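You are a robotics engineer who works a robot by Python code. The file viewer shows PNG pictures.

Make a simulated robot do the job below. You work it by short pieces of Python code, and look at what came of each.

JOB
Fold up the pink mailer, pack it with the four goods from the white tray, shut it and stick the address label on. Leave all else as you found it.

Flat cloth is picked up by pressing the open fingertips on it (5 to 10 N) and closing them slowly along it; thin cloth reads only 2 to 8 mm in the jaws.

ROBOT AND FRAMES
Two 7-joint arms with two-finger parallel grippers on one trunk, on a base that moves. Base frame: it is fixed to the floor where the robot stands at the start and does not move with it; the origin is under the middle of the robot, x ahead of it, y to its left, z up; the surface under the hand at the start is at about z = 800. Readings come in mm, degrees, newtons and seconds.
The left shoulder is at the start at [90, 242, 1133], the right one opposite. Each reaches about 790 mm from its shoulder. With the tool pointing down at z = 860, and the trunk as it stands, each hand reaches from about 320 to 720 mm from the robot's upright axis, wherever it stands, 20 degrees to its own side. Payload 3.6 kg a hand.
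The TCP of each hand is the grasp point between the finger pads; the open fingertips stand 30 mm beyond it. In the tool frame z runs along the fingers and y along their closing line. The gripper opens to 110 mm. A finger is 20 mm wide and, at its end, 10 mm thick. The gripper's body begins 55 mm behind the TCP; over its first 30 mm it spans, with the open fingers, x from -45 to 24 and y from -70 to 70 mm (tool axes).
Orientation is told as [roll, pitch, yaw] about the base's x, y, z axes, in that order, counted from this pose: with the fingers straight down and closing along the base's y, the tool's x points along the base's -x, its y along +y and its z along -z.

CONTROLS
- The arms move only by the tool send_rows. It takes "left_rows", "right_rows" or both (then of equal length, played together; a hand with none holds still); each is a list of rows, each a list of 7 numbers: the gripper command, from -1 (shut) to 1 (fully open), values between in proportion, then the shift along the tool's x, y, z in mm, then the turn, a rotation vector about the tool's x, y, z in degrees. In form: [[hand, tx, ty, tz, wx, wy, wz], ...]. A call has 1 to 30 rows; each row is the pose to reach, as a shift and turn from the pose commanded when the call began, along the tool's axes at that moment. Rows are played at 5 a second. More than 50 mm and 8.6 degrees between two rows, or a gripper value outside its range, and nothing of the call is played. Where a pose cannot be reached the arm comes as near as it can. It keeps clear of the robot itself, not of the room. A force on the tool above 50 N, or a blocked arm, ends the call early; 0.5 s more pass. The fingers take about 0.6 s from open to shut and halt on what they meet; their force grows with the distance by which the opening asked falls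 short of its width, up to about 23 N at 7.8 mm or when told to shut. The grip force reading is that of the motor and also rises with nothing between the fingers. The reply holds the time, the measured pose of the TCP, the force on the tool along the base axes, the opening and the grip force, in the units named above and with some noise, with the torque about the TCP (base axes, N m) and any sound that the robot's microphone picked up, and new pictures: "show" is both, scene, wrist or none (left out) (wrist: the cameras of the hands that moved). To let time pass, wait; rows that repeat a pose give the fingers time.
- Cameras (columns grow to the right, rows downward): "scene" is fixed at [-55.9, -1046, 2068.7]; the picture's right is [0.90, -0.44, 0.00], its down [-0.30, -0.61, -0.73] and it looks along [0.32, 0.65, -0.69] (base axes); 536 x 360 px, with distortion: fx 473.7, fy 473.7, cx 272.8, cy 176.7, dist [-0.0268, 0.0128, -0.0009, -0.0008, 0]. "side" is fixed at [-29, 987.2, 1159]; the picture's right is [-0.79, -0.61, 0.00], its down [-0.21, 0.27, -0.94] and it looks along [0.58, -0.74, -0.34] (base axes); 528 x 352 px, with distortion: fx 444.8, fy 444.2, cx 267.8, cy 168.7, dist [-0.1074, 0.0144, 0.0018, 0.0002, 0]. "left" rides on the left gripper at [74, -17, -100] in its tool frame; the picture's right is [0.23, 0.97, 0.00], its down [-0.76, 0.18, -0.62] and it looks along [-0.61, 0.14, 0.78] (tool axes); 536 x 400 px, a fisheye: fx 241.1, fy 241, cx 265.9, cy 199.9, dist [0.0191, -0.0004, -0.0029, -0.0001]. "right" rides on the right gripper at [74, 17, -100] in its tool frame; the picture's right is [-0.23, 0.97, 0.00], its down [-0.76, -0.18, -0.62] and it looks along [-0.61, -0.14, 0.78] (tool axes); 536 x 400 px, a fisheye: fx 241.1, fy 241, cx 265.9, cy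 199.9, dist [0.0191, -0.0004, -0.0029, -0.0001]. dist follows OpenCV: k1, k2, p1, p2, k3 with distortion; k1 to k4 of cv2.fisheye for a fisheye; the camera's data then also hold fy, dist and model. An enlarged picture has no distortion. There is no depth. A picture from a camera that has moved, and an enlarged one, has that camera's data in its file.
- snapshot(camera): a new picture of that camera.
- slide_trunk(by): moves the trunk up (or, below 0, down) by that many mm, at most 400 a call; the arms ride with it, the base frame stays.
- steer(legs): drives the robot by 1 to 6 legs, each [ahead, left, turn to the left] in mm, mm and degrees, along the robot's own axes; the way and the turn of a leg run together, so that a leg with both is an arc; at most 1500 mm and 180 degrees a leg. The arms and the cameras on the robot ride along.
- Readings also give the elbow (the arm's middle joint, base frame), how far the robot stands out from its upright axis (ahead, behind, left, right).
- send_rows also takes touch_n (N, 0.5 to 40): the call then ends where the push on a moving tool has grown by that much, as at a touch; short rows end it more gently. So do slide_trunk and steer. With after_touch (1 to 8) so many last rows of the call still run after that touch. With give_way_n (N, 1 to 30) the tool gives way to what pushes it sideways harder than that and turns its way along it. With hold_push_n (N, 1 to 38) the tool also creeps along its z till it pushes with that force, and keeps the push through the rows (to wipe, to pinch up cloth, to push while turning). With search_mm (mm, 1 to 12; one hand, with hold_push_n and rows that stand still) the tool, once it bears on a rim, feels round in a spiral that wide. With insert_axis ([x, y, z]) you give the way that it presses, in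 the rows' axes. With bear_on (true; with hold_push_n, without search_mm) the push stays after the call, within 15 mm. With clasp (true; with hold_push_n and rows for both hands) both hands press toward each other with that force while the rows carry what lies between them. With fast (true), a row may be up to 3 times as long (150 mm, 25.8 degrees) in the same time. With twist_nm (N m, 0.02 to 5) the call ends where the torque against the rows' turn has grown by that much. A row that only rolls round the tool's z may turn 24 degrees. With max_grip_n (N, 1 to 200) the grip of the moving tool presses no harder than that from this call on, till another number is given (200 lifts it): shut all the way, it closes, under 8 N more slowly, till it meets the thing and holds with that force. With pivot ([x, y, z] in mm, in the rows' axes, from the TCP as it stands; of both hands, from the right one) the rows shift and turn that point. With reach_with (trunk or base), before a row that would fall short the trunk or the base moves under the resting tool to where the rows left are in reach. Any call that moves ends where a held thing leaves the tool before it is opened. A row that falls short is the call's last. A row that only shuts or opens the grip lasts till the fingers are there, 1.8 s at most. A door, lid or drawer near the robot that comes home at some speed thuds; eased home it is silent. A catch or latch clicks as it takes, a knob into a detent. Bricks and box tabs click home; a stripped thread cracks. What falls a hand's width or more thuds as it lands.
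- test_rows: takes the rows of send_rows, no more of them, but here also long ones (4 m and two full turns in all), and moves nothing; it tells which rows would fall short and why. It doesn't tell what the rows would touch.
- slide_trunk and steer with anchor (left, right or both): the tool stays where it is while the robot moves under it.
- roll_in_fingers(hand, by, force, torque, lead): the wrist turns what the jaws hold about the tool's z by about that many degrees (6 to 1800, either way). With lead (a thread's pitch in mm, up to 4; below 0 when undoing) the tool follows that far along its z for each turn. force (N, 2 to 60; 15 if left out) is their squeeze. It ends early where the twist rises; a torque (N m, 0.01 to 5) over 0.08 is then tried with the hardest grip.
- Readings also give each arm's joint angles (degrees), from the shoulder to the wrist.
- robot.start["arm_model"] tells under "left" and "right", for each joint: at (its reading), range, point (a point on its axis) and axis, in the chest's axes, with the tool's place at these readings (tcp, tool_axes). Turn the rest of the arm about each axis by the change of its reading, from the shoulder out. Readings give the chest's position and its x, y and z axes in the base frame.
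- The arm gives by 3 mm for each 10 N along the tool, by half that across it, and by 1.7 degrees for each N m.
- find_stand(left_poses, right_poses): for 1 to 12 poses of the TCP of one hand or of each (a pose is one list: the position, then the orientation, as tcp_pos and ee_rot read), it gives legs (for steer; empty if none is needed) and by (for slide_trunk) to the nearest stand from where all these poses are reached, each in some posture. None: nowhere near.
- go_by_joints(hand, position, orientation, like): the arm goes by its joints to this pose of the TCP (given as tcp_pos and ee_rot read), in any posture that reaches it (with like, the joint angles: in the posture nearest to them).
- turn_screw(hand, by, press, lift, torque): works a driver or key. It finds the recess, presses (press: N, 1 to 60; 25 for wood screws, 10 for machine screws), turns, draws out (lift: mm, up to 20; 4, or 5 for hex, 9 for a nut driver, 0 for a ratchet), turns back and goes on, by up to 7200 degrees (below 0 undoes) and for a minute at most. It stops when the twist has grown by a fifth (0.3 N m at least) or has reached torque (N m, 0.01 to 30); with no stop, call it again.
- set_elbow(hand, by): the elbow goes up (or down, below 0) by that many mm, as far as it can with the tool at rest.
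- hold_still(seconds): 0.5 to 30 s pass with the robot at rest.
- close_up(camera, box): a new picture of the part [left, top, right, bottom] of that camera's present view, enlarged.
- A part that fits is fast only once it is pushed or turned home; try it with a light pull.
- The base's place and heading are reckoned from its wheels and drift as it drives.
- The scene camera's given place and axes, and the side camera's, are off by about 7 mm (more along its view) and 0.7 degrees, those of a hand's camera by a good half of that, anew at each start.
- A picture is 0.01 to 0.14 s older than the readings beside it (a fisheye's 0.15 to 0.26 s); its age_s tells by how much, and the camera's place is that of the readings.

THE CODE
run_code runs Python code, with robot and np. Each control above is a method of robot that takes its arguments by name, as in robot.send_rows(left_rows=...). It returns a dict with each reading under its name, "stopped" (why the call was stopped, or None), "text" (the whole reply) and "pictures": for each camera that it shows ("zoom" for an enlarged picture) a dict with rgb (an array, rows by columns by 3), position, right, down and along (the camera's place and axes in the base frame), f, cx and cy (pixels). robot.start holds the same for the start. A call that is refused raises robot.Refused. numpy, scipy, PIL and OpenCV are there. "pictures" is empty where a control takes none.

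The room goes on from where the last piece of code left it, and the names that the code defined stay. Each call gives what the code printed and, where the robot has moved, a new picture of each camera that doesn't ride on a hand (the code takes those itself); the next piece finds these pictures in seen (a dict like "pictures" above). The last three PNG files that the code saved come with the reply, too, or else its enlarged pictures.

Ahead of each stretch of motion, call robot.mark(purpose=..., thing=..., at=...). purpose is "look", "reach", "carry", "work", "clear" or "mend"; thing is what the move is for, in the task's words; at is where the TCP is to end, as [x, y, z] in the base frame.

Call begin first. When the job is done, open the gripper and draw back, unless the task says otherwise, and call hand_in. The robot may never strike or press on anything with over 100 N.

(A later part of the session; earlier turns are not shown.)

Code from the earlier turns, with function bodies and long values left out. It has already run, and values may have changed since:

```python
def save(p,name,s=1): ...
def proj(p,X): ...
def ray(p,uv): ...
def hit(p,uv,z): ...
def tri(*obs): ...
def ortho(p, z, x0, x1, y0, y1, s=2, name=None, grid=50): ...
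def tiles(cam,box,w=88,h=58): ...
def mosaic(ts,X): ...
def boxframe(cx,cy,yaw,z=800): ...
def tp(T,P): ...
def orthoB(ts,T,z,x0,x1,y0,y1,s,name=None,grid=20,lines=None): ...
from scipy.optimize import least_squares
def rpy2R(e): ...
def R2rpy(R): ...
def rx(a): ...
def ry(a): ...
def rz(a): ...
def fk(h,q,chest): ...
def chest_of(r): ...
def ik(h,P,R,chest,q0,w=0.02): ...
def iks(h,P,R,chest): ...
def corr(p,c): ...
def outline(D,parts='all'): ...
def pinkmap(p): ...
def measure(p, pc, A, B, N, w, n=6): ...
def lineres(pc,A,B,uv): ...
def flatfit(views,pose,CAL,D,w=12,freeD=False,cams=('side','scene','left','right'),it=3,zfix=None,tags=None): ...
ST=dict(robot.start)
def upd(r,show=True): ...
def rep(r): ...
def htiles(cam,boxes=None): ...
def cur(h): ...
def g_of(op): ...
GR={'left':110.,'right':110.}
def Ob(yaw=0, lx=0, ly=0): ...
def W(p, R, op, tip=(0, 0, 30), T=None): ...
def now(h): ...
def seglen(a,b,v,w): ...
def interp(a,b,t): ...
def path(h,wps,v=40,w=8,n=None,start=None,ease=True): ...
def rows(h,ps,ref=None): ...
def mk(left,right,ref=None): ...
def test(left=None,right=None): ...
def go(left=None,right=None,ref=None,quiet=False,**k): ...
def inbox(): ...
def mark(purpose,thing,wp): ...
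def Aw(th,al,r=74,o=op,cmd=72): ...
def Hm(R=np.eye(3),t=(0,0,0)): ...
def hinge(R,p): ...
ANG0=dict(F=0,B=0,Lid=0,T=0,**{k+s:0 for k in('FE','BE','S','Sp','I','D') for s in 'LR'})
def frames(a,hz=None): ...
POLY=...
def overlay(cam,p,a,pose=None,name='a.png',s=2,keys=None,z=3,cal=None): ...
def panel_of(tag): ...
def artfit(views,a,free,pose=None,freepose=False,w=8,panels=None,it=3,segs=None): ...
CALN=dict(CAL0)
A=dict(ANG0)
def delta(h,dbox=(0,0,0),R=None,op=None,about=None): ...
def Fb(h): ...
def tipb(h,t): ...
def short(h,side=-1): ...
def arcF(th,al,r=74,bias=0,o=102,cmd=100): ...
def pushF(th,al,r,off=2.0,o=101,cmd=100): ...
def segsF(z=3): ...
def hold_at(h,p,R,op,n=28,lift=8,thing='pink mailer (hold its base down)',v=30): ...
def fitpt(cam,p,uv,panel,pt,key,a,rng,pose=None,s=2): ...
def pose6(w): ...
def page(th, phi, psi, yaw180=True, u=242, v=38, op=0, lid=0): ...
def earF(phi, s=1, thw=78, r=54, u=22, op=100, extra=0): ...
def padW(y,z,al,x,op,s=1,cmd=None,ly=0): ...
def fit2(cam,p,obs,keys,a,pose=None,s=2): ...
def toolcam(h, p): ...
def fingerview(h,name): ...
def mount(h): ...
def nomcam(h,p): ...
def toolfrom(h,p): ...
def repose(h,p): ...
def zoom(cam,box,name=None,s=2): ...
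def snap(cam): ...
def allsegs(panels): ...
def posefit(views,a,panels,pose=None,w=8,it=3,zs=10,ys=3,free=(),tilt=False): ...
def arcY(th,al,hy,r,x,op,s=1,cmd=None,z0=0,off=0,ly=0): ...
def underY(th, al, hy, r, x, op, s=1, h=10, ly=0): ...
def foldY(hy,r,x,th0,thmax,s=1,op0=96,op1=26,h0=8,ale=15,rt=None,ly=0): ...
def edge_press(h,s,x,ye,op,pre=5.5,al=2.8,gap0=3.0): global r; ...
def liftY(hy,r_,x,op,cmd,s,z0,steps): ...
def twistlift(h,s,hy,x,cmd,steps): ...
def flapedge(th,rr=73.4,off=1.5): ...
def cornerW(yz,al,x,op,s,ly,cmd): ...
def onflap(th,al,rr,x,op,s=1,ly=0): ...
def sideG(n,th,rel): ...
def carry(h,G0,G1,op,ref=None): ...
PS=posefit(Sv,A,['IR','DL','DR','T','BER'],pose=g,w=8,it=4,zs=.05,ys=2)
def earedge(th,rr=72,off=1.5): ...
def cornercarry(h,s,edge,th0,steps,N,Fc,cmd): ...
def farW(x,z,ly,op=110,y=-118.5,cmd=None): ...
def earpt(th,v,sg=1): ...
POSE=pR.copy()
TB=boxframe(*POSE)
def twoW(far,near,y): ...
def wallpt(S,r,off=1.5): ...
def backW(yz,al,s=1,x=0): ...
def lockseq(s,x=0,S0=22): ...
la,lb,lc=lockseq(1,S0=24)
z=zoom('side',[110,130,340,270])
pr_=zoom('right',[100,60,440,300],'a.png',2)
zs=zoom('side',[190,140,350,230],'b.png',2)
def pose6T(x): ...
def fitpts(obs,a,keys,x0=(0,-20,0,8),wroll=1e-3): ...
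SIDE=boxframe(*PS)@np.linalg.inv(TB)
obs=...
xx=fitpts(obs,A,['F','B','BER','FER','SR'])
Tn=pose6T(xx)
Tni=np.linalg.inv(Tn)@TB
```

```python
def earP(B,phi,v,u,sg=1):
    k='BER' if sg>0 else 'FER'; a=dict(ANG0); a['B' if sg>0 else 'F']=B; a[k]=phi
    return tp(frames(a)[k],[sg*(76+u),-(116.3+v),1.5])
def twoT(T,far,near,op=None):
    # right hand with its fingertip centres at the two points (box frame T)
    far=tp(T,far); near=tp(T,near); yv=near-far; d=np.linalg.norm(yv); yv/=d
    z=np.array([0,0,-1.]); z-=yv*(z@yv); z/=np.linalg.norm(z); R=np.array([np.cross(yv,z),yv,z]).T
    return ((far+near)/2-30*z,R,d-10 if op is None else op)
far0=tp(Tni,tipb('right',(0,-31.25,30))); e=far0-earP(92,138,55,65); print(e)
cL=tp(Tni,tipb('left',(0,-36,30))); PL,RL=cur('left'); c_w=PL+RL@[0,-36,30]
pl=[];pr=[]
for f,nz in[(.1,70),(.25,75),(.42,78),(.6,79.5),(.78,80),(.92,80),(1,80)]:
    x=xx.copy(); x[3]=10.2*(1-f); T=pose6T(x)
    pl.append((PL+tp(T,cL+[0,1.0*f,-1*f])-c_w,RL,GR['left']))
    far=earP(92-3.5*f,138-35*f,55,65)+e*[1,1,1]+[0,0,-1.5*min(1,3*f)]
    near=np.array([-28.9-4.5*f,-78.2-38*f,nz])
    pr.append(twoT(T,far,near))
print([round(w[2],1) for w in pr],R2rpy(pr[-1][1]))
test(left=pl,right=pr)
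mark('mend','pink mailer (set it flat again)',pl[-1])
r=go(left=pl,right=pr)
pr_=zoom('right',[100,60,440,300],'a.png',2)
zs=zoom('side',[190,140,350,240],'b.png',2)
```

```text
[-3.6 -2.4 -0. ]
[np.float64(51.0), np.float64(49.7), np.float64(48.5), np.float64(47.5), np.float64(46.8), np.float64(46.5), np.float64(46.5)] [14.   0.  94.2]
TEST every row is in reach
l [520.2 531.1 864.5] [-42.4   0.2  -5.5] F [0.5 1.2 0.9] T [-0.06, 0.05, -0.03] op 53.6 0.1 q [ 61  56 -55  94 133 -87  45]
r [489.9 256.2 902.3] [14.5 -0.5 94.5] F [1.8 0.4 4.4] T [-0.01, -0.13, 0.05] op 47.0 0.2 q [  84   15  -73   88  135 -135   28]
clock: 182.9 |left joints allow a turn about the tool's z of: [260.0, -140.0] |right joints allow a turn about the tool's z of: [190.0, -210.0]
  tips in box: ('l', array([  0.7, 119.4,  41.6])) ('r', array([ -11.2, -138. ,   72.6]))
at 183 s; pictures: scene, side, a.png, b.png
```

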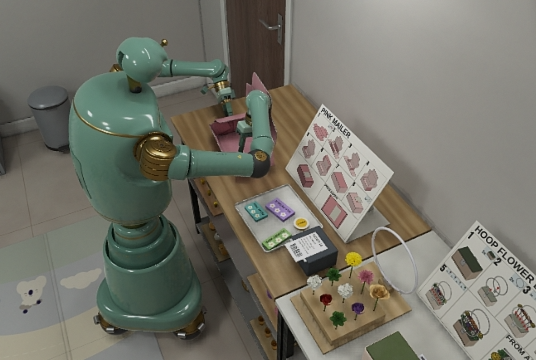

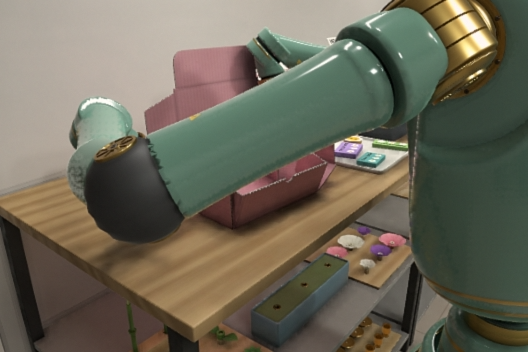

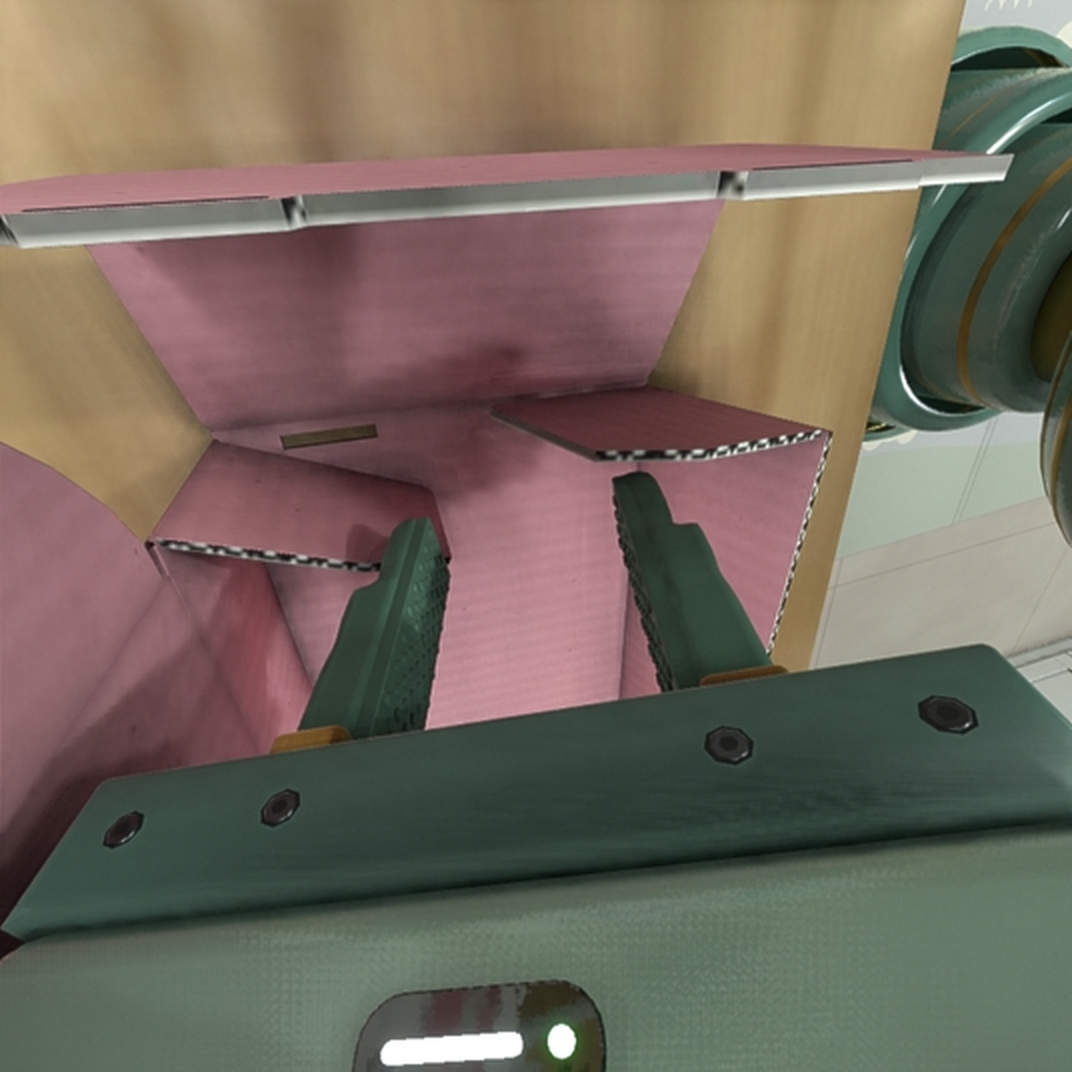

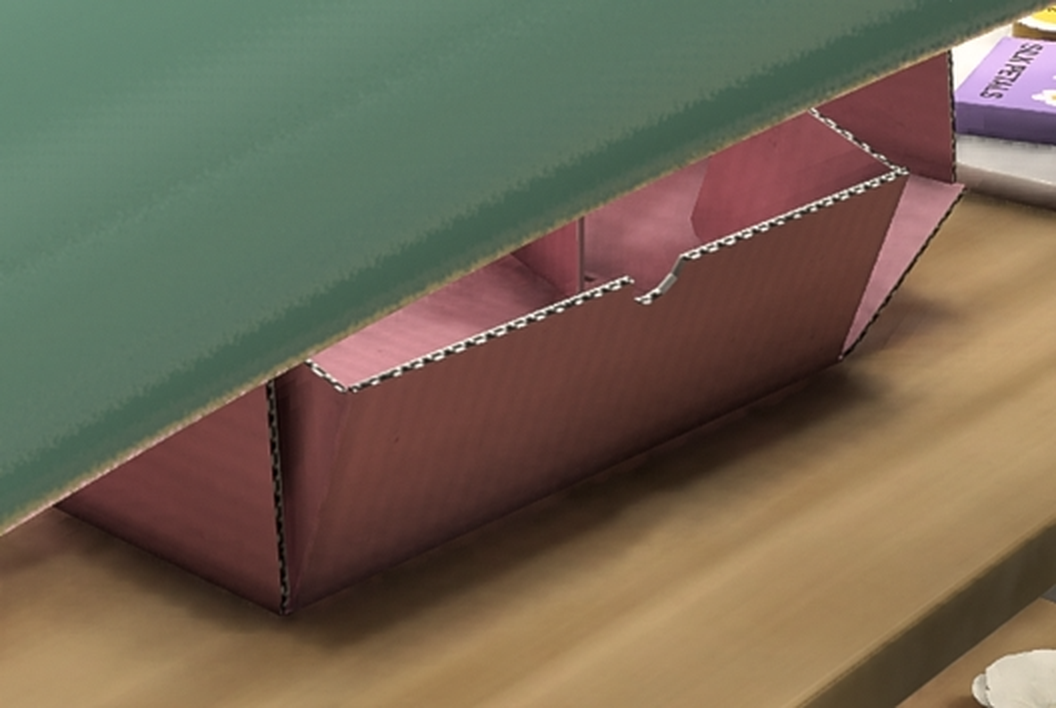

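```python
import inspect,time
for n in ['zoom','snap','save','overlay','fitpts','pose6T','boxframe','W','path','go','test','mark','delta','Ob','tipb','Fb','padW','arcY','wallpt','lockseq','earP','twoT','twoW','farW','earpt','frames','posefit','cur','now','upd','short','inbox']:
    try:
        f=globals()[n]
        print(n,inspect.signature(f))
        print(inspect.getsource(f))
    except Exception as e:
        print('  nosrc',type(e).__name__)
print(A); print(POSE,PS)
```

```text
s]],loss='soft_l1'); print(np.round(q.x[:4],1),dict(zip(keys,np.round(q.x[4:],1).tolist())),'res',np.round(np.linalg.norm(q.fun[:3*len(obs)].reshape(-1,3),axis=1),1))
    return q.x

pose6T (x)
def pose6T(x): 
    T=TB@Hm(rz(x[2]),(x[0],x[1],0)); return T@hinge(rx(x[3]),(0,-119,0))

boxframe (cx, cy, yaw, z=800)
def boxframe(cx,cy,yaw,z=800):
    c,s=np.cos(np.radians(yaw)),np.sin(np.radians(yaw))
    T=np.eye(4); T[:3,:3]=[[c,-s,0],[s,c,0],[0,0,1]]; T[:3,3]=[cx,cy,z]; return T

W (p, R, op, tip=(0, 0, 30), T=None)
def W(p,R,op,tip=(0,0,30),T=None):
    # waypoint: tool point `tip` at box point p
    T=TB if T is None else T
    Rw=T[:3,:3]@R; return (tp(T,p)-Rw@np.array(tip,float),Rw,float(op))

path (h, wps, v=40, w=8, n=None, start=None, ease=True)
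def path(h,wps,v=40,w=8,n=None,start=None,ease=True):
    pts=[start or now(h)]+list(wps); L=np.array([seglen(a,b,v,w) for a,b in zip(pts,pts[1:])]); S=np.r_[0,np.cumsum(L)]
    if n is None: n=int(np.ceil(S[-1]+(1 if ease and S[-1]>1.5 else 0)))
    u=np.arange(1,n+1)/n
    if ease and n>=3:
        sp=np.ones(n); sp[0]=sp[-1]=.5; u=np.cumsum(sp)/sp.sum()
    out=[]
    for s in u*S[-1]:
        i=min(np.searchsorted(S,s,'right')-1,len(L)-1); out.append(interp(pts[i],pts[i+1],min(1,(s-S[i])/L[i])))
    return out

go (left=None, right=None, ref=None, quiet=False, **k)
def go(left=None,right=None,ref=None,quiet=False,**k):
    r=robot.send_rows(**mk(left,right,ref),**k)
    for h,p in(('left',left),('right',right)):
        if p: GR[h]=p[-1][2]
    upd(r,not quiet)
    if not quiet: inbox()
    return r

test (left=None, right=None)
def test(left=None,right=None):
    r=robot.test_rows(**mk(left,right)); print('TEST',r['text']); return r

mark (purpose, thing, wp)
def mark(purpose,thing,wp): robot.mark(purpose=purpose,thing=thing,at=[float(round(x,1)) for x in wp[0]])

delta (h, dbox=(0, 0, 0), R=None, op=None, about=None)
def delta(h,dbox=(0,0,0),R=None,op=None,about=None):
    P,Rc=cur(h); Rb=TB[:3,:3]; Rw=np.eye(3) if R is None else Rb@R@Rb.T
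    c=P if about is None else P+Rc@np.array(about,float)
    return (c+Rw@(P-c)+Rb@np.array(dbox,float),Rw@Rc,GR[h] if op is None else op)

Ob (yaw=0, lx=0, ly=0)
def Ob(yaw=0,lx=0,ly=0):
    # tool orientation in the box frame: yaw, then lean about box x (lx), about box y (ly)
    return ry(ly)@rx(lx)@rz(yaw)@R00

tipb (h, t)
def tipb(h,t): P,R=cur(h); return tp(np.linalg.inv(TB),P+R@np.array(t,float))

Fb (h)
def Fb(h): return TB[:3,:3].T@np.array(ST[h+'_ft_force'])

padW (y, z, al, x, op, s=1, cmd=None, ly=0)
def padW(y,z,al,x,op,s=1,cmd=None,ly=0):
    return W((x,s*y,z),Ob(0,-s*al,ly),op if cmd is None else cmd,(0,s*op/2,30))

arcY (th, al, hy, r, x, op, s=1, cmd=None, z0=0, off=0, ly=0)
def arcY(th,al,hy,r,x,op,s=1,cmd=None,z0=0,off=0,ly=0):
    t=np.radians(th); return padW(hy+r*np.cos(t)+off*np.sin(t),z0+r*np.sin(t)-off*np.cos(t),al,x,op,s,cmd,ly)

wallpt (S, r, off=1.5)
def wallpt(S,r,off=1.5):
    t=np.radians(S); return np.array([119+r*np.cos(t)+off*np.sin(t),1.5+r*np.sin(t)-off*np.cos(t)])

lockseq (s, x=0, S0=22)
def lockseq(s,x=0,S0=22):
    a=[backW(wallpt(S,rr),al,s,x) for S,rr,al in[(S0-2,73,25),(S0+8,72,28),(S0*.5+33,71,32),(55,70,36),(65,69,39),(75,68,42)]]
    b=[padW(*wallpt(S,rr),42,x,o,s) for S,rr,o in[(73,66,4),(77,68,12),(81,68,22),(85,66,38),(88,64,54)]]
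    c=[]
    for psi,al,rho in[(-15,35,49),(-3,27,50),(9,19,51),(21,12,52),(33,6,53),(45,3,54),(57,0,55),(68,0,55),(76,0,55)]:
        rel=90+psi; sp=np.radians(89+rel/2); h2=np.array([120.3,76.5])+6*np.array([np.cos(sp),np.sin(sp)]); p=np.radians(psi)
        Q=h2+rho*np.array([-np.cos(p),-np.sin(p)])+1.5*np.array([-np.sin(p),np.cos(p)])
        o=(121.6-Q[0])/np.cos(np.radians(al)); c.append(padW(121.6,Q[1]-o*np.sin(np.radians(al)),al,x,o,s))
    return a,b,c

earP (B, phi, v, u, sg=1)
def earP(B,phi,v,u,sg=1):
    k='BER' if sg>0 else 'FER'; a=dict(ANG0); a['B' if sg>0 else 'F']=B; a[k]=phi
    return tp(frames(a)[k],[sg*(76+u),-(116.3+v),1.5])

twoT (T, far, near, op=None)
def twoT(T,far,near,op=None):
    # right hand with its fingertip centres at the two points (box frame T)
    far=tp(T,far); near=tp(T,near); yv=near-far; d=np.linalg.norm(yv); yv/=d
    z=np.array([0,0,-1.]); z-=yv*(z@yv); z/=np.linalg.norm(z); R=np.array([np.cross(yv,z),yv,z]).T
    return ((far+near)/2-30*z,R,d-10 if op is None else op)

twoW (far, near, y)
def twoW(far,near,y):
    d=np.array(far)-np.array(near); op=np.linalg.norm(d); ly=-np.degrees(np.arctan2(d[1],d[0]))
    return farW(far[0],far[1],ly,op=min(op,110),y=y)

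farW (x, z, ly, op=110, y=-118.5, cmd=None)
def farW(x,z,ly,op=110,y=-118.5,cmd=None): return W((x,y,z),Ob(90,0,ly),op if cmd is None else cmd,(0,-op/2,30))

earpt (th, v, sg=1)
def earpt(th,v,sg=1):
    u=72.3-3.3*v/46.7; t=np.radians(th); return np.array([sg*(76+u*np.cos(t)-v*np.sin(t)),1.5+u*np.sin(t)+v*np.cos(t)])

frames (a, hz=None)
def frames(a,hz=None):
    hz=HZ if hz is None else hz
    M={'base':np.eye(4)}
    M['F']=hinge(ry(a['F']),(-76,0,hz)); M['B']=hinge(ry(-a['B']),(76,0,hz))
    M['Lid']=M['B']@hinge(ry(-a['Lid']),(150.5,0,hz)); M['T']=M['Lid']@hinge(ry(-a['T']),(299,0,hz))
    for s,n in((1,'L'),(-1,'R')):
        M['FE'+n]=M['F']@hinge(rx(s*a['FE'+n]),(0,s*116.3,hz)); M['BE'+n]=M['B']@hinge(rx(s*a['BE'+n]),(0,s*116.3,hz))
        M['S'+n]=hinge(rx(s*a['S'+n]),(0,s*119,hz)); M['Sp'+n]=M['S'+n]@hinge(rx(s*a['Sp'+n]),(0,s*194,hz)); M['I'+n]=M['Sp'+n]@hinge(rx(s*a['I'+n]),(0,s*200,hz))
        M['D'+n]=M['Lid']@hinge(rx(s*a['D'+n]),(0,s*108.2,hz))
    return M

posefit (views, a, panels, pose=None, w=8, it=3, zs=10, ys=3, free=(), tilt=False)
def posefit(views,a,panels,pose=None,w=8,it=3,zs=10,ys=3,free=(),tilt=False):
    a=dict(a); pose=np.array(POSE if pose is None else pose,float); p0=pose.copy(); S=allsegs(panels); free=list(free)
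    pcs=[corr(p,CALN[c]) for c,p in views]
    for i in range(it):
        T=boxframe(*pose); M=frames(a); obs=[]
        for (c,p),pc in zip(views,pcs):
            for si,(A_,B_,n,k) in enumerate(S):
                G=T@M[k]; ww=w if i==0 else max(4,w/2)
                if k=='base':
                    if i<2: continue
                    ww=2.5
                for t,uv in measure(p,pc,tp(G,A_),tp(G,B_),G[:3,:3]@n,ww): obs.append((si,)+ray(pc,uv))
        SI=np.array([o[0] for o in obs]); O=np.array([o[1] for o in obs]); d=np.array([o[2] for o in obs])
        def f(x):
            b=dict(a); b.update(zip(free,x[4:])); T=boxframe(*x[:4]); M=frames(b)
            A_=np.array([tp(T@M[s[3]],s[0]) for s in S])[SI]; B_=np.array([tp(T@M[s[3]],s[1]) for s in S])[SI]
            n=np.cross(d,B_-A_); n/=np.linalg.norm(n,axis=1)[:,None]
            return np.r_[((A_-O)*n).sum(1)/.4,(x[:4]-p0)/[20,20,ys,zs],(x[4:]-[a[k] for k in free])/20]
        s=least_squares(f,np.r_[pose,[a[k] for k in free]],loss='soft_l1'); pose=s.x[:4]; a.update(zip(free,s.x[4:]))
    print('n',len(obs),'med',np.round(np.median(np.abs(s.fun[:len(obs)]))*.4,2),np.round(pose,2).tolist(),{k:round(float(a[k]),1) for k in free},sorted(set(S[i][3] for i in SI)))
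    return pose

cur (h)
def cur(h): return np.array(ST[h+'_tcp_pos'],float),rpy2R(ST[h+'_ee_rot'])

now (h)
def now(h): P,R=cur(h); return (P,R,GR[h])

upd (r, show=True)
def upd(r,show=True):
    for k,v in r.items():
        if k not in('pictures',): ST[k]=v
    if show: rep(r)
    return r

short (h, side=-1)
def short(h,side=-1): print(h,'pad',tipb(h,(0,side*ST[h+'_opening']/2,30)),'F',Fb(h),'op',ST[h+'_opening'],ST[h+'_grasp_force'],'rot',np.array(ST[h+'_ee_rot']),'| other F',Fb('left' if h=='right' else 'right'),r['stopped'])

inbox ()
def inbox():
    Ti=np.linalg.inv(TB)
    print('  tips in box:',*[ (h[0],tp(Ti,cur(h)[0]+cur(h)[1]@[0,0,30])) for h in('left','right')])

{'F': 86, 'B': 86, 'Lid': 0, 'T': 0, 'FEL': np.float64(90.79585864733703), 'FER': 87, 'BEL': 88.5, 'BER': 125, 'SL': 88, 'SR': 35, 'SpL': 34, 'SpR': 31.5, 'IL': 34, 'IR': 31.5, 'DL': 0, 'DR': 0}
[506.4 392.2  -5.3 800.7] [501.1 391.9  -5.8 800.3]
at 183 s; pictures: none, as the robot has not moved
```

```python
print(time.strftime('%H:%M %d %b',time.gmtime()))
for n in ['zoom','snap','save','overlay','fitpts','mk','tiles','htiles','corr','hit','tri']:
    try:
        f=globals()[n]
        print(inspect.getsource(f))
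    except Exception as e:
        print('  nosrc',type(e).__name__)
p1=snap('right'); p2=snap('left')
save(p1,'r0',2); save(p2,'l0',2)
zs=zoom('side',[190,140,350,240],'zs',2)
```

```text
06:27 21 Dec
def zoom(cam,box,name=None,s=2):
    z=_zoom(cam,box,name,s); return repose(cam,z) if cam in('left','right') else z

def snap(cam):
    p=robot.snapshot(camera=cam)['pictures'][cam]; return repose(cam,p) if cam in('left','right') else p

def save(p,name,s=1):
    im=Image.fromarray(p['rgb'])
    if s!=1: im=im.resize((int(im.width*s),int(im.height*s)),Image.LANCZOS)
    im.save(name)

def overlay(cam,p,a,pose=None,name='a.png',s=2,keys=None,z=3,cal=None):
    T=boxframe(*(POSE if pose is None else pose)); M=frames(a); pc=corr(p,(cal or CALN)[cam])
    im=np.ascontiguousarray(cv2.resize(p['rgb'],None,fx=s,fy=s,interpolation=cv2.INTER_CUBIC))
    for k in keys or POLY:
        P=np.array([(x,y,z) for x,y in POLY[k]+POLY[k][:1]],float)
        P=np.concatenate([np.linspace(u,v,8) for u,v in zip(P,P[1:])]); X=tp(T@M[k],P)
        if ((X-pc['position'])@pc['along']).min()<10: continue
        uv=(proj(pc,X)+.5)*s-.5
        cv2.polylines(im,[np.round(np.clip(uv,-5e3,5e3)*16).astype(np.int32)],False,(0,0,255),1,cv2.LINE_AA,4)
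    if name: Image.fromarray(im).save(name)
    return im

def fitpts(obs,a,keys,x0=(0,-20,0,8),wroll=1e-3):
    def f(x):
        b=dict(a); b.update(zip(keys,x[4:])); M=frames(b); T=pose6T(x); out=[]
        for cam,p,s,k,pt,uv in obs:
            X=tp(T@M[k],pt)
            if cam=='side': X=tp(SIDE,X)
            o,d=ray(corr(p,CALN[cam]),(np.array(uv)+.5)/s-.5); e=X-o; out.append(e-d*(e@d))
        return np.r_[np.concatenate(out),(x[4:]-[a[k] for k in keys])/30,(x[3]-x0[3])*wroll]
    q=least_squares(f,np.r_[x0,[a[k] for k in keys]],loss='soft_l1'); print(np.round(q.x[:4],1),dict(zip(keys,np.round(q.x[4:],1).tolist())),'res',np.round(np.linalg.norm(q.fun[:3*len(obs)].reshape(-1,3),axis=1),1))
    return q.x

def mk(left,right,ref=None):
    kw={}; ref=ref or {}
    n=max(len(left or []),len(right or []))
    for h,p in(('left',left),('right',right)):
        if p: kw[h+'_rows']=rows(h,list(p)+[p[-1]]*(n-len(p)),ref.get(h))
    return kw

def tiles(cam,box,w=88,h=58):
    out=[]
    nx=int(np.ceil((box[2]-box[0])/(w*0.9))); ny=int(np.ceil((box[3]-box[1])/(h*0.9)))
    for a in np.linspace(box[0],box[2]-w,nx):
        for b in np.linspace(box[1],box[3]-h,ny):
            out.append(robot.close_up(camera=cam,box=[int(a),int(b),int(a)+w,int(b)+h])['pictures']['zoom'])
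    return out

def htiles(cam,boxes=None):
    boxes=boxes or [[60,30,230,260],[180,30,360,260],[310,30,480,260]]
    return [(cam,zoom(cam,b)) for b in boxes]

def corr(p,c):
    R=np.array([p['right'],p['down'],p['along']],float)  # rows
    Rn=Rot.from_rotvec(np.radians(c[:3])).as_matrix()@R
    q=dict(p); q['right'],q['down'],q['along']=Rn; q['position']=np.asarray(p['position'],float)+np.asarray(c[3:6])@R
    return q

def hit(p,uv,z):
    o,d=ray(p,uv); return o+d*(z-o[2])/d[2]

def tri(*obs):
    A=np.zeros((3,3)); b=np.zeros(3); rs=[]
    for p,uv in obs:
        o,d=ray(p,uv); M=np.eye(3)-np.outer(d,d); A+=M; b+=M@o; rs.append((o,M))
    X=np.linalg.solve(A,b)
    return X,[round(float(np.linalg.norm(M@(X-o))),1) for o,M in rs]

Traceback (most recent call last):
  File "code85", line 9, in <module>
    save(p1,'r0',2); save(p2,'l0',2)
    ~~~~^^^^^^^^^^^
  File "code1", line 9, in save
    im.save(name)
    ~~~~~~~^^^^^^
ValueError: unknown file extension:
at 183 s; pictures: none, as the robot has not moved
```

```python
save(p1,'r0.png',2); save(p2,'l0.png',2)
zs=zoom('side',[190,140,350,240],'zs.png',2)
```

```text
at 183 s; pictures: r0.png, l0.png, zs.png
```

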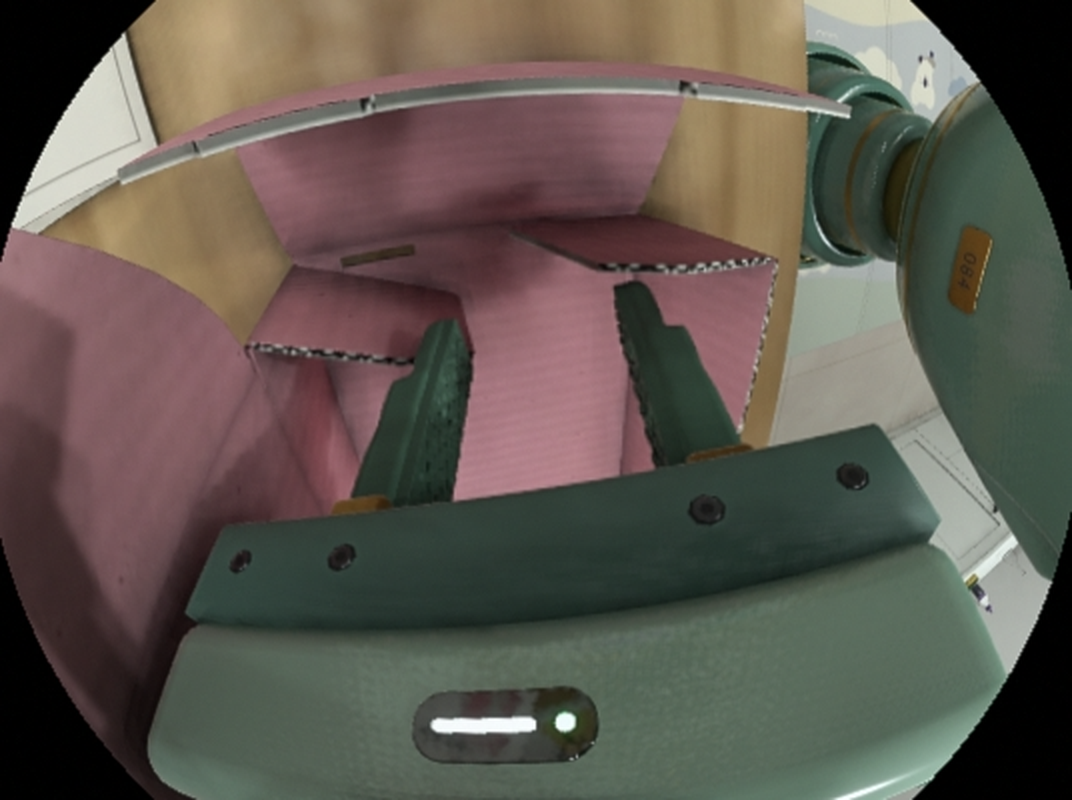

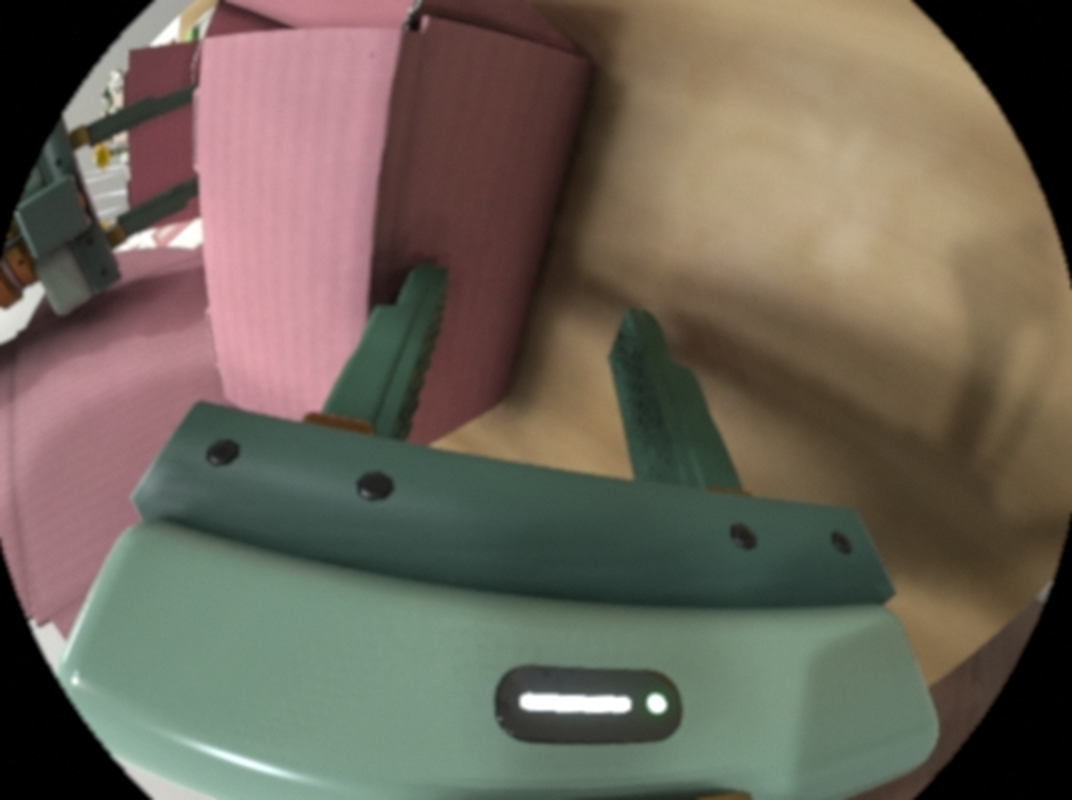

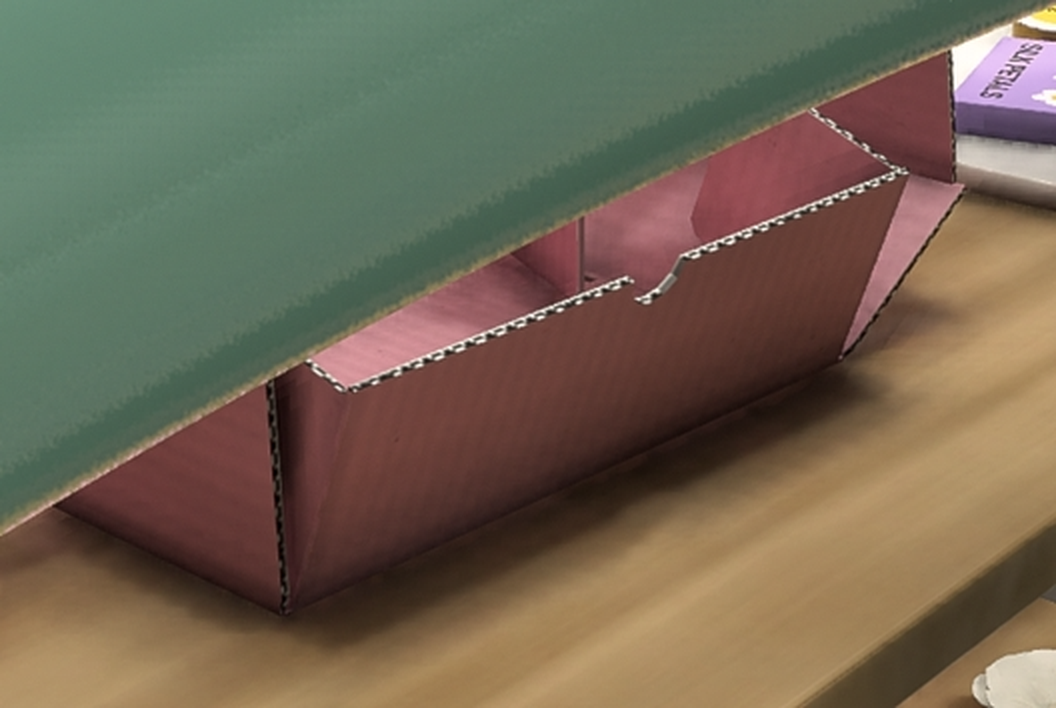

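```python
for k in POLY: print(k,POLY[k])
pr_=zoom('right',[100,60,440,300],'pr.png',2)
print(SIDE, TB, xx)
print({k:ST[k] for k in ST if k not in('text',)})
```

```text
87.1, 44.8], 'left_elbow': [251.6, 783.4, 1019.5], 'right_tcp_pos': [489.9, 256.2, 902.3], 'right_ee_rot': [14.5, -0.5, 94.5], 'right_ft_force': [1.8, 0.4, 4.4], 'right_ft_torque': [-0.01, -0.13, 0.05], 'right_opening': 47.0, 'right_grasp_force': 0.2, 'right_joint angles': [83.6, 14.6, -73.0, 88.3, 135.4, -135.2, 28.2], 'right_elbow': [389.3, 2.2, 1048.1], 'trunk travel left (down, up)': [-251.0, 512.0], 'robot x, y, heading': [-1.4, 294.3, 0.0], 'stands out': [598.0, 270.0, 562.0, 361.0], 'chest position': [96.6, 295.4, 1137.6], 'chest axes': [[0.9763, -0.0023, -0.2166], [0.0023, 1.0, -0.0003], [0.2166, -0.0002, 0.9763]], 'pictures': {'scene': {'position': array([  -55.9, -1046. ,  2068.7]), 'right': array([ 0.9, -0.4,  0. ]), 'down': array([-0.3, -0.6, -0.7]), 'along': array([ 0.3,  0.7, -0.7]), 'f': 473.7, 'cx': 272.8, 'cy': 176.7, 'fy': 473.7, 'dist': array([-0.,  0., -0., -0.,  0.]), 'model': 'radial', 'age_s': 0.038, 'rgb': array([[[125, 124, 118],
        [125, 123, 117],
        [124, 123, 117],
        ...,
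        [140, 140, 133],
        [138, 138, 131],
        [138, 136, 131]],

       [[124, 123, 116],
        [125, 124, 118],
        [123, 123, 117],
        ...,
        [141, 140, 133],
        [140, 139, 132],
        [137, 136, 130]],

       [[124, 123, 116],
        [123, 123, 116],
        [123, 123, 117],
        ...,
        [141, 140, 133],
        [140, 139, 132],
        [138, 137, 130]],

       ...,

       [[165, 161, 141],
        [162, 158, 138],
        [163, 159, 139],
        ...,
        [172, 171, 163],
        [169, 168, 160],
        [169, 169, 160]],

       [[164, 161, 140],
        [164, 160, 140],
        [164, 160, 140],
        ...,
        [166, 166, 156],
        [172, 172, 163],
        [169, 169, 160]],

       [[165, 162, 141],
        [163, 160, 140],
        [163, 159, 139],
        ...,
        [144, 143, 133],
        [170, 169, 160],
        [170, 170, 161]]], shape=(360, 536, 3), dtype=uint8)}, 'right': {'position': array([ 316.7, -125.7, 1119. ]), 'right': array([ 0.2,  1. , -0. ]), 'down': array([ 0.8, -0.2,  0.6]), 'along': array([ 0.6, -0.1, -0.8]), 'f': 241.1, 'cx': 265.9, 'cy': 199.9, 'fy': 241.0, 'dist': array([ 0., -0., -0., -0.]), 'model': 'fisheye', 'age_s': 0.193, 'rgb': array([[[0, 1, 0],
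        [0, 1, 0],
        [0, 0, 0],
        ...,
        [0, 1, 0],
        [0, 1, 0],
        [0, 1, 0]],

       [[0, 1, 1],
        [0, 1, 0],
        [0, 0, 0],
        ...,
        [0, 1, 0],
        [0, 0, 0],
        [0, 0, 0]],

       [[1, 2, 1],
        [0, 1, 0],
        [0, 1, 0],
        ...,
        [0, 0, 0],
        [0, 0, 0],
        [0, 0, 0]],

       ...,

       [[0, 0, 0],
        [1, 1, 1],
        [0, 0, 0],
        ...,
        [0, 0, 0],
        [1, 1, 1],
        [1, 0, 0]],

       [[0, 1, 1],
        [0, 0, 0],
        [0, 0, 2],
        ...,
        [0, 0, 0],
        [0, 0, 0],
        [0, 0, 0]],

       [[0, 0, 1],
        [0, 0, 1],
        [0, 0, 1],
        ...,
        [0, 0, 1],
        [0, 0, 0],
        [0, 0, 0]]], shape=(400, 536, 3), dtype=uint8)}, 'left': {'position': array([ 283.9,  192.9, 1119.9]), 'right': array([-0.2,  1. ,  0. ]), 'down': array([0.8, 0.2, 0.6]), 'along': array([ 0.6,  0.1, -0.8]), 'f': 241.1, 'cx': 265.9, 'cy': 199.9, 'fy': 241.0, 'dist': array([ 0., -0., -0., -0.]), 'model': 'fisheye', 'age_s': 0.172, 'rgb': array([[[0, 1, 0],
        [0, 0, 0],
        [0, 0, 0],
        ...,
        [0, 0, 1],
        [0, 0, 1],
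        [0, 0, 0]],

       [[1, 2, 1],
        [1, 1, 1],
        [0, 0, 0],
        ...,
        [0, 0, 1],
        [0, 0, 1],
        [0, 0, 0]],

       [[0, 0, 0],
        [0, 1, 0],
        [0, 1, 0],
        ...,
        [0, 0, 0],
        [0, 0, 0],
        [0, 0, 0]],

       ...,

       [[1, 1, 0],
        [1, 0, 1],
        [0, 0, 0],
        ...,
        [1, 2, 2],
        [0, 0, 0],
        [0, 1, 0]],

       [[1, 0, 0],
        [0, 0, 0],
        [0, 0, 0],
        ...,
        [0, 0, 0],
        [0, 0, 0],
        [1, 0, 0]],

       [[1, 1, 1],
        [0, 0, 0],
        [0, 0, 0],
        ...,
        [0, 1, 1],
        [0, 0, 0],
        [1, 0, 0]]], shape=(400, 536, 3), dtype=uint8)}, 'side': {'position': array([ -29. ,  987.2, 1159. ]), 'right': array([-0.8, -0.6,  0. ]), 'down': array([-0.2,  0.3, -0.9]), 'along': array([ 0.6, -0.7, -0.3]), 'f': 444.8, 'cx': 267.8, 'cy': 168.7, 'fy': 444.2, 'dist': array([-0.1,  0. ,  0. ,  0. ,  0. ]), 'model': 'radial', 'age_s': 0.044, 'rgb': array([[[172, 165, 157],
        [173, 165, 157],
        [172, 165, 156],
        ...,
        [ 77,  61,  32],
        [ 74,  61,  33],
        [ 73,  62,  36]],

       [[172, 165, 156],
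        [172, 165, 156],
        [172, 166, 156],
        ...,
        [ 68,  59,  35],
        [ 65,  60,  39],
        [ 66,  65,  45]],

       [[173, 166, 156],
        [172, 166, 156],
        [173, 166, 156],
        ...,
        [ 66,  61,  41],
        [ 63,  64,  48],
        [ 64,  69,  54]],

       ...,

       [[128, 120, 109],
        [128, 121, 110],
        [130, 123, 112],
        ...,
        [ 96, 129, 109],
        [ 95, 127, 108],
        [ 96, 127, 109]],

       [[128, 121, 110],
        [129, 122, 111],
        [131, 123, 113],
        ...,
        [ 93, 124, 104],
        [ 94, 124, 105],
        [ 94, 123, 106]],

       [[129, 121, 112],
        [130, 122, 113],
        [129, 122, 112],
        ...,
        [ 93, 122, 104],
        [ 95, 123, 105],
        [ 96, 123, 106]]], shape=(352, 528, 3), dtype=uint8)}}, 'arm_model': {'left': {'at': [111.49, 57.56, -80.36, 140.89, 147.56, -120.18, 125.83], 'range': [[-66.0, 170.0], [-23.0, 147.0], [-147.0, 147.0], [2.0, 144.0], [-164.0, 164.0], [-164.0, 164.0], [-172.0, 172.0]], 'point': [[-4.1, 173.6, -4.9], [-4.1, 241.7, -4.9], [42.2, 320.7, 14.5], [170.8, 489.6, 73.7], [201.3, 402.0, 101.1], [212.9, 208.5, 128.4], [225.9, 208.8, 75.0]], 'axis': [[0.0, -1.0, 0.0], [-0.3864, 0.0, 0.9223], [-0.4947, -0.844, -0.2073], [0.5113, -0.0898, -0.8547], [-0.0595, 0.9884, -0.1394], [-0.8017, 0.5033, 0.3225], [-0.2364, -0.0054, 0.9716]], 'slides': [False, False, False, False, False, False, False], 'tcp': [257.8, 209.5, -56.2], 'tool_axes': [[-0.9717, -0.0012, -0.2364], [-0.0025, 1.0, 0.005], [0.2364, 0.0054, -0.9716]]}, 'right': {'at': [123.73, 41.94, -96.22, 131.33, -105.61, 103.97, -124.68], 'range': [[-66.0, 170.0], [-23.0, 147.0], [-147.0, 147.0], [2.0, 144.0], [-164.0, 164.0], [-164.0, 164.0], [-172.0, 172.0]],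 'point': [[-4.1, -173.7, -4.9], [-4.1, -241.8, -4.9], [53.0, -304.3, 35.0], [203.8, -428.7, 136.6], [233.7, -337.2, 145.9], [244.1, -142.1, 133.7], [257.3, -142.3, 80.3]], 'axis': [[0.0, -1.0, 0.0], [0.5732, 0.0, -0.8194], [0.6096, -0.6683, 0.4263], [-0.5105, 0.0805, 0.8561], [0.0528, 0.9967, -0.0622], [-0.5704, 0.491, -0.6585], [0.2404, -0.0039, -0.9707]], 'slides': [False, False, False, False, False, False, False], 'tcp': [289.7, -142.8, -50.8], 'tool_axes': [[-0.9707, 0.0004, -0.2404], [0.0013, 1.0, -0.0037], [0.2404, -0.0039, -0.9707]]}}, "left joints allow a turn about the tool's z of": [260.0, -140.0], "right joints allow a turn about the tool's z of": [190.0, -210.0], 'right_still pressing with': 28, 'stopped in row 6 (left hand)': "the force on the tool changed by as much as was asked; the commanded pose now lies on the row's line, as far along as the tool got", 'left_mean force': [-1.6, 8.19, 33.83], 'right_mean force': [1.4, -1.54, 12.44], 'stopped in row 5 (left hand)': "the force on the tool changed by as much as was asked; the commanded pose now lies on the row's line, as far along as the tool got", 'stopped in row 4 (left hand)': "the force on the tool changed by as much as was asked; the commanded pose now lies on the row's line, as far along as the tool got", 'left_still pressing with': 34, 'stopped in row 4 (right hand)': "the force on the tool changed by as much as was asked; the commanded pose now lies on the row's line, as far along as the tool got"}
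at 183 s; pictures: pr.png
```

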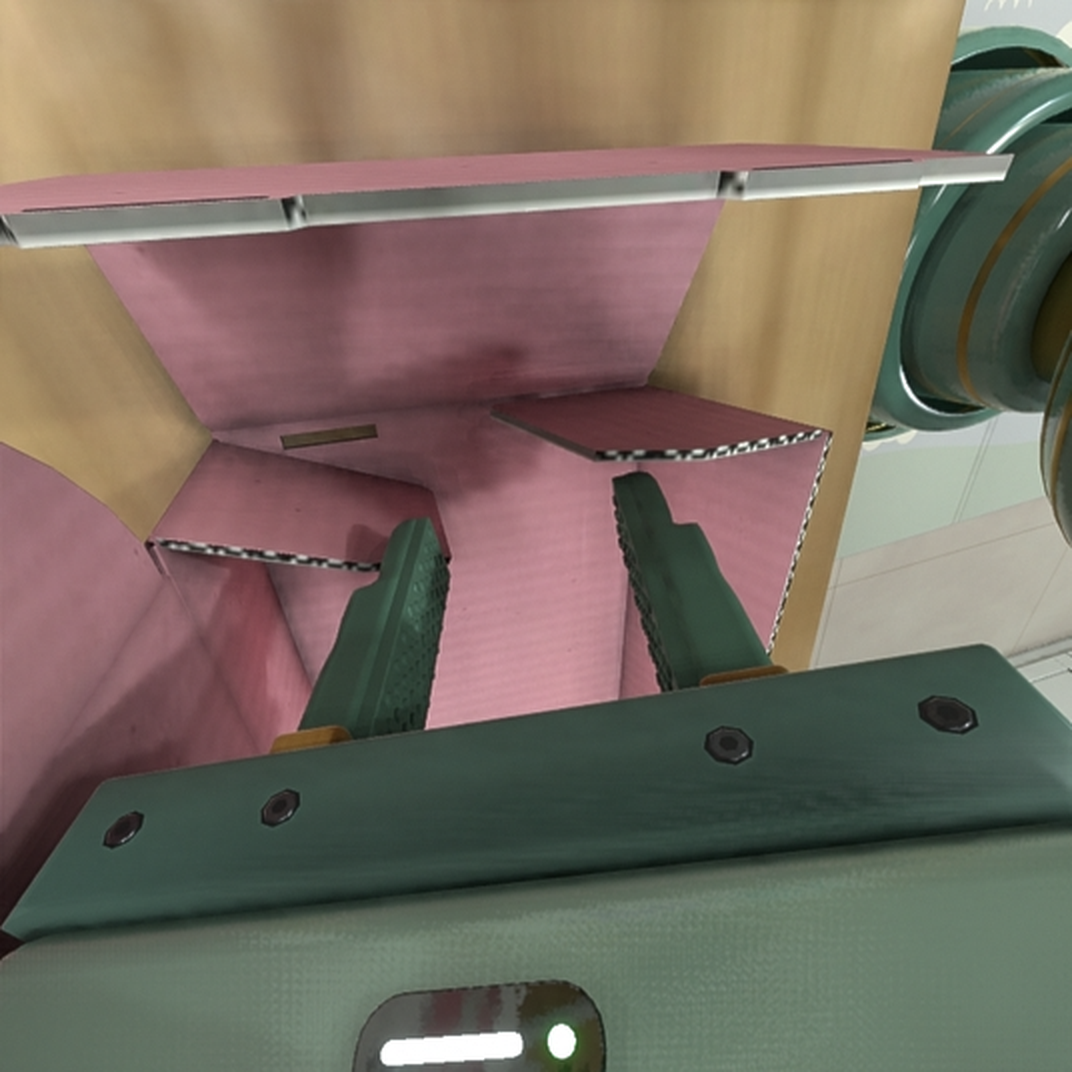

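```python
for k in POLY: print(k,[tuple(round(float(c),1) for c in p) for p in POLY[k]])
obs=[('right',pr_,2,'F',(-150,-116.8,1.5),(828,433)),
('right',pr_,2,'B',(150,-116.8,1.5),(150,543)),
('right',pr_,2,'base',(54.5,-115.1,3),(281,436)),
('right',pr_,2,'base',(25.5,-115.1,3),(376,425)),
('right',pr_,2,'FER',(-145,-163,1.5),(598,457)),
('right',pr_,2,'base',(-76,-118,3),(648,385)),
('right',pr_,2,'base',(76,-118,3),(214,440)),
('side',zs,2,'base',(-76,119.5,0),(287,612)),
('side',zs,2,'F',(-150,116.8,1.5),(348,390)),
('side',zs,2,'F',(-150,-116.8,1.5),(907,172)),
('side',zs,2,'base',(-76.5,-118,0),(843,357)),
('side',zs,2,'SR',(-77.6,-194,1.5),(963,186))]
a=dict(A); a['F']=68; a['BER']=105
xx=fitpts(obs,a,['F','B','FER','SR'],x0=(0,-28,0,0),wroll=10)
for o in (obs[:7],obs[7:]): fitpts(o,a,['F','B','FER','SR'],x0=(0,-28,0,0),wroll=10)
```

```text
base [(-76.0, -119.0), (76.0, -119.0), (76.0, 119.0), (-76.0, 119.0)]
F [(-76.0, -116.8), (-76.0, 116.8), (-150.0, 116.8), (-150.0, 11.0), (-139.0, 0.0), (-150.0, -11.0), (-150.0, -116.8)]
B [(76.0, -116.8), (76.0, 116.8), (150.5, 116.8), (150.5, -116.8)]
Lid [(150.5, -108.5), (150.5, 108.5), (299.0, 108.5), (299.0, -108.5)]
T [(299.0, -104.5), (299.0, 104.5), (345.0, 103.8), (360.0, 97.0), (367.0, 82.0), (367.0, -82.0), (360.0, -97.0), (345.0, -103.8)]
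FEL [(-79.0, 116.3), (-79.0, 184.0), (-83.0, 188.3), (-132.5, 188.3), (-145.0, 163.0), (-148.3, 116.3)]
BEL [(79.0, 116.3), (79.0, 184.0), (83.0, 188.3), (132.5, 188.3), (145.0, 163.0), (148.3, 116.3)]
SL [(-77.6, 119.0), (-77.6, 194.0), (77.6, 194.0), (77.6, 119.0)]
SpL [(-73.4, 194.0), (-73.4, 200.0), (73.4, 200.0), (73.4, 194.0)]
IL [(-73.4, 200.0), (-70.4, 273.4), (70.4, 273.4), (73.4, 200.0)]
DL [(152.5, 108.2), (156.5, 122.0), (166.0, 138.5), (180.5, 151.5), (197.5, 163.5), (215.5, 174.0), (269.7, 174.0), (292.6, 108.2)]
FER [(-79.0, -116.3), (-79.0, -184.0), (-83.0, -188.3), (-132.5, -188.3), (-145.0, -163.0), (-148.3, -116.3)]
BER [(79.0, -116.3), (79.0, -184.0), (83.0, -188.3), (132.5, -188.3), (145.0, -163.0), (148.3, -116.3)]
SR [(-77.6, -119.0), (-77.6, -194.0), (77.6, -194.0), (77.6, -119.0)]
SpR [(-73.4, -194.0), (-73.4, -200.0), (73.4, -200.0), (73.4, -194.0)]
IR [(-73.4, -200.0), (-70.4, -273.4), (70.4, -273.4), (73.4, -200.0)]
DR [(152.5, -108.2), (156.5, -122.0), (166.0, -138.5), (180.5, -151.5), (197.5, -163.5), (215.5, -174.0), (269.7, -174.0), (292.6, -108.2)]
[ -0.6 -35.    0.    0.1] {'F': 72.9, 'B': 89.2, 'FER': 83.0, 'SR': 37.0} res [ 1.6  0.4  1.2  1.5 23.   2.3  0.8  2.9  0.4  0.9  3.8  0.5]
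[ -1.4 -35.2   0.2   0. ] {'F': 87.4, 'B': 88.8, 'FER': 86.4, 'SR': 35.0} res [13.2  0.5  1.6  1.1  2.1  2.5  1. ]
[  3.8 -39.2  -0.2  -0. ] {'F': 70.7, 'B': 86.0, 'FER': 87.0, 'SR': 34.8} res [0.8 1.  1.1 2.1 0.5]
at 183 s; pictures: none, as the robot has not moved
```

```python
obs[4]=('right',pr_,2,'FER',(-132.5,-188.3,1.5),(598,457))
xx=fitpts(obs,a,['F','B','FER','SR'],x0=(0,-28,0,0),wroll=10)
xr=fitpts(obs[:7],a,['F','B','FER','SR'],x0=(0,-28,0,0),wroll=10)
def T2pose(T): return [T[0,3],T[1,3],np.degrees(np.arctan2(T[1,0],T[0,0])),T[2,3]]
pn=np.array(T2pose(pose6T(np.r_[xr[:3],0]))); print(pn)
a.update(F=70,B=89,FER=85,BER=108,SR=36,SL=88)
overlay('right',pr_,a,pn,'a.png',2,keys=['base','F','B','FER','BER','SR','SpR','IR'],z=1.5)
pl_=zoom('left',[60,0,340,240]); overlay('left',pl_,a,pn,'b.png',2,keys=['base','F','FEL','SL','SpL','IL'],z=0)
for h in('left','right'):
    P,R=cur(h); print(h,P,ST[h+'_ee_rot'],ST[h+'_opening'])
```

```text
[ -0.3 -34.8  -0.3   0.1] {'F': 71.1, 'B': 89.0, 'FER': 85.0, 'SR': 37.4} res [0.4 0.3 1.4 1.2 1.6 1.7 1.  3.  1.  1.2 4.1 0.4]
[  0.3 -34.4  -0.6   0. ] {'F': 70.2, 'B': 89.0, 'FER': 84.4, 'SR': 35.0} res [0.5 0.3 1.5 1.2 0.  1.1 1.1]
[503.5 357.9  -5.9 800.7]
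left [520.2 531.1 864.5] [-42.4, 0.2, -5.5] 53.6
right [489.9 256.2 902.3] [14.5, -0.5, 94.5] 47.0
at 183 s; pictures: a.png, b.png
```

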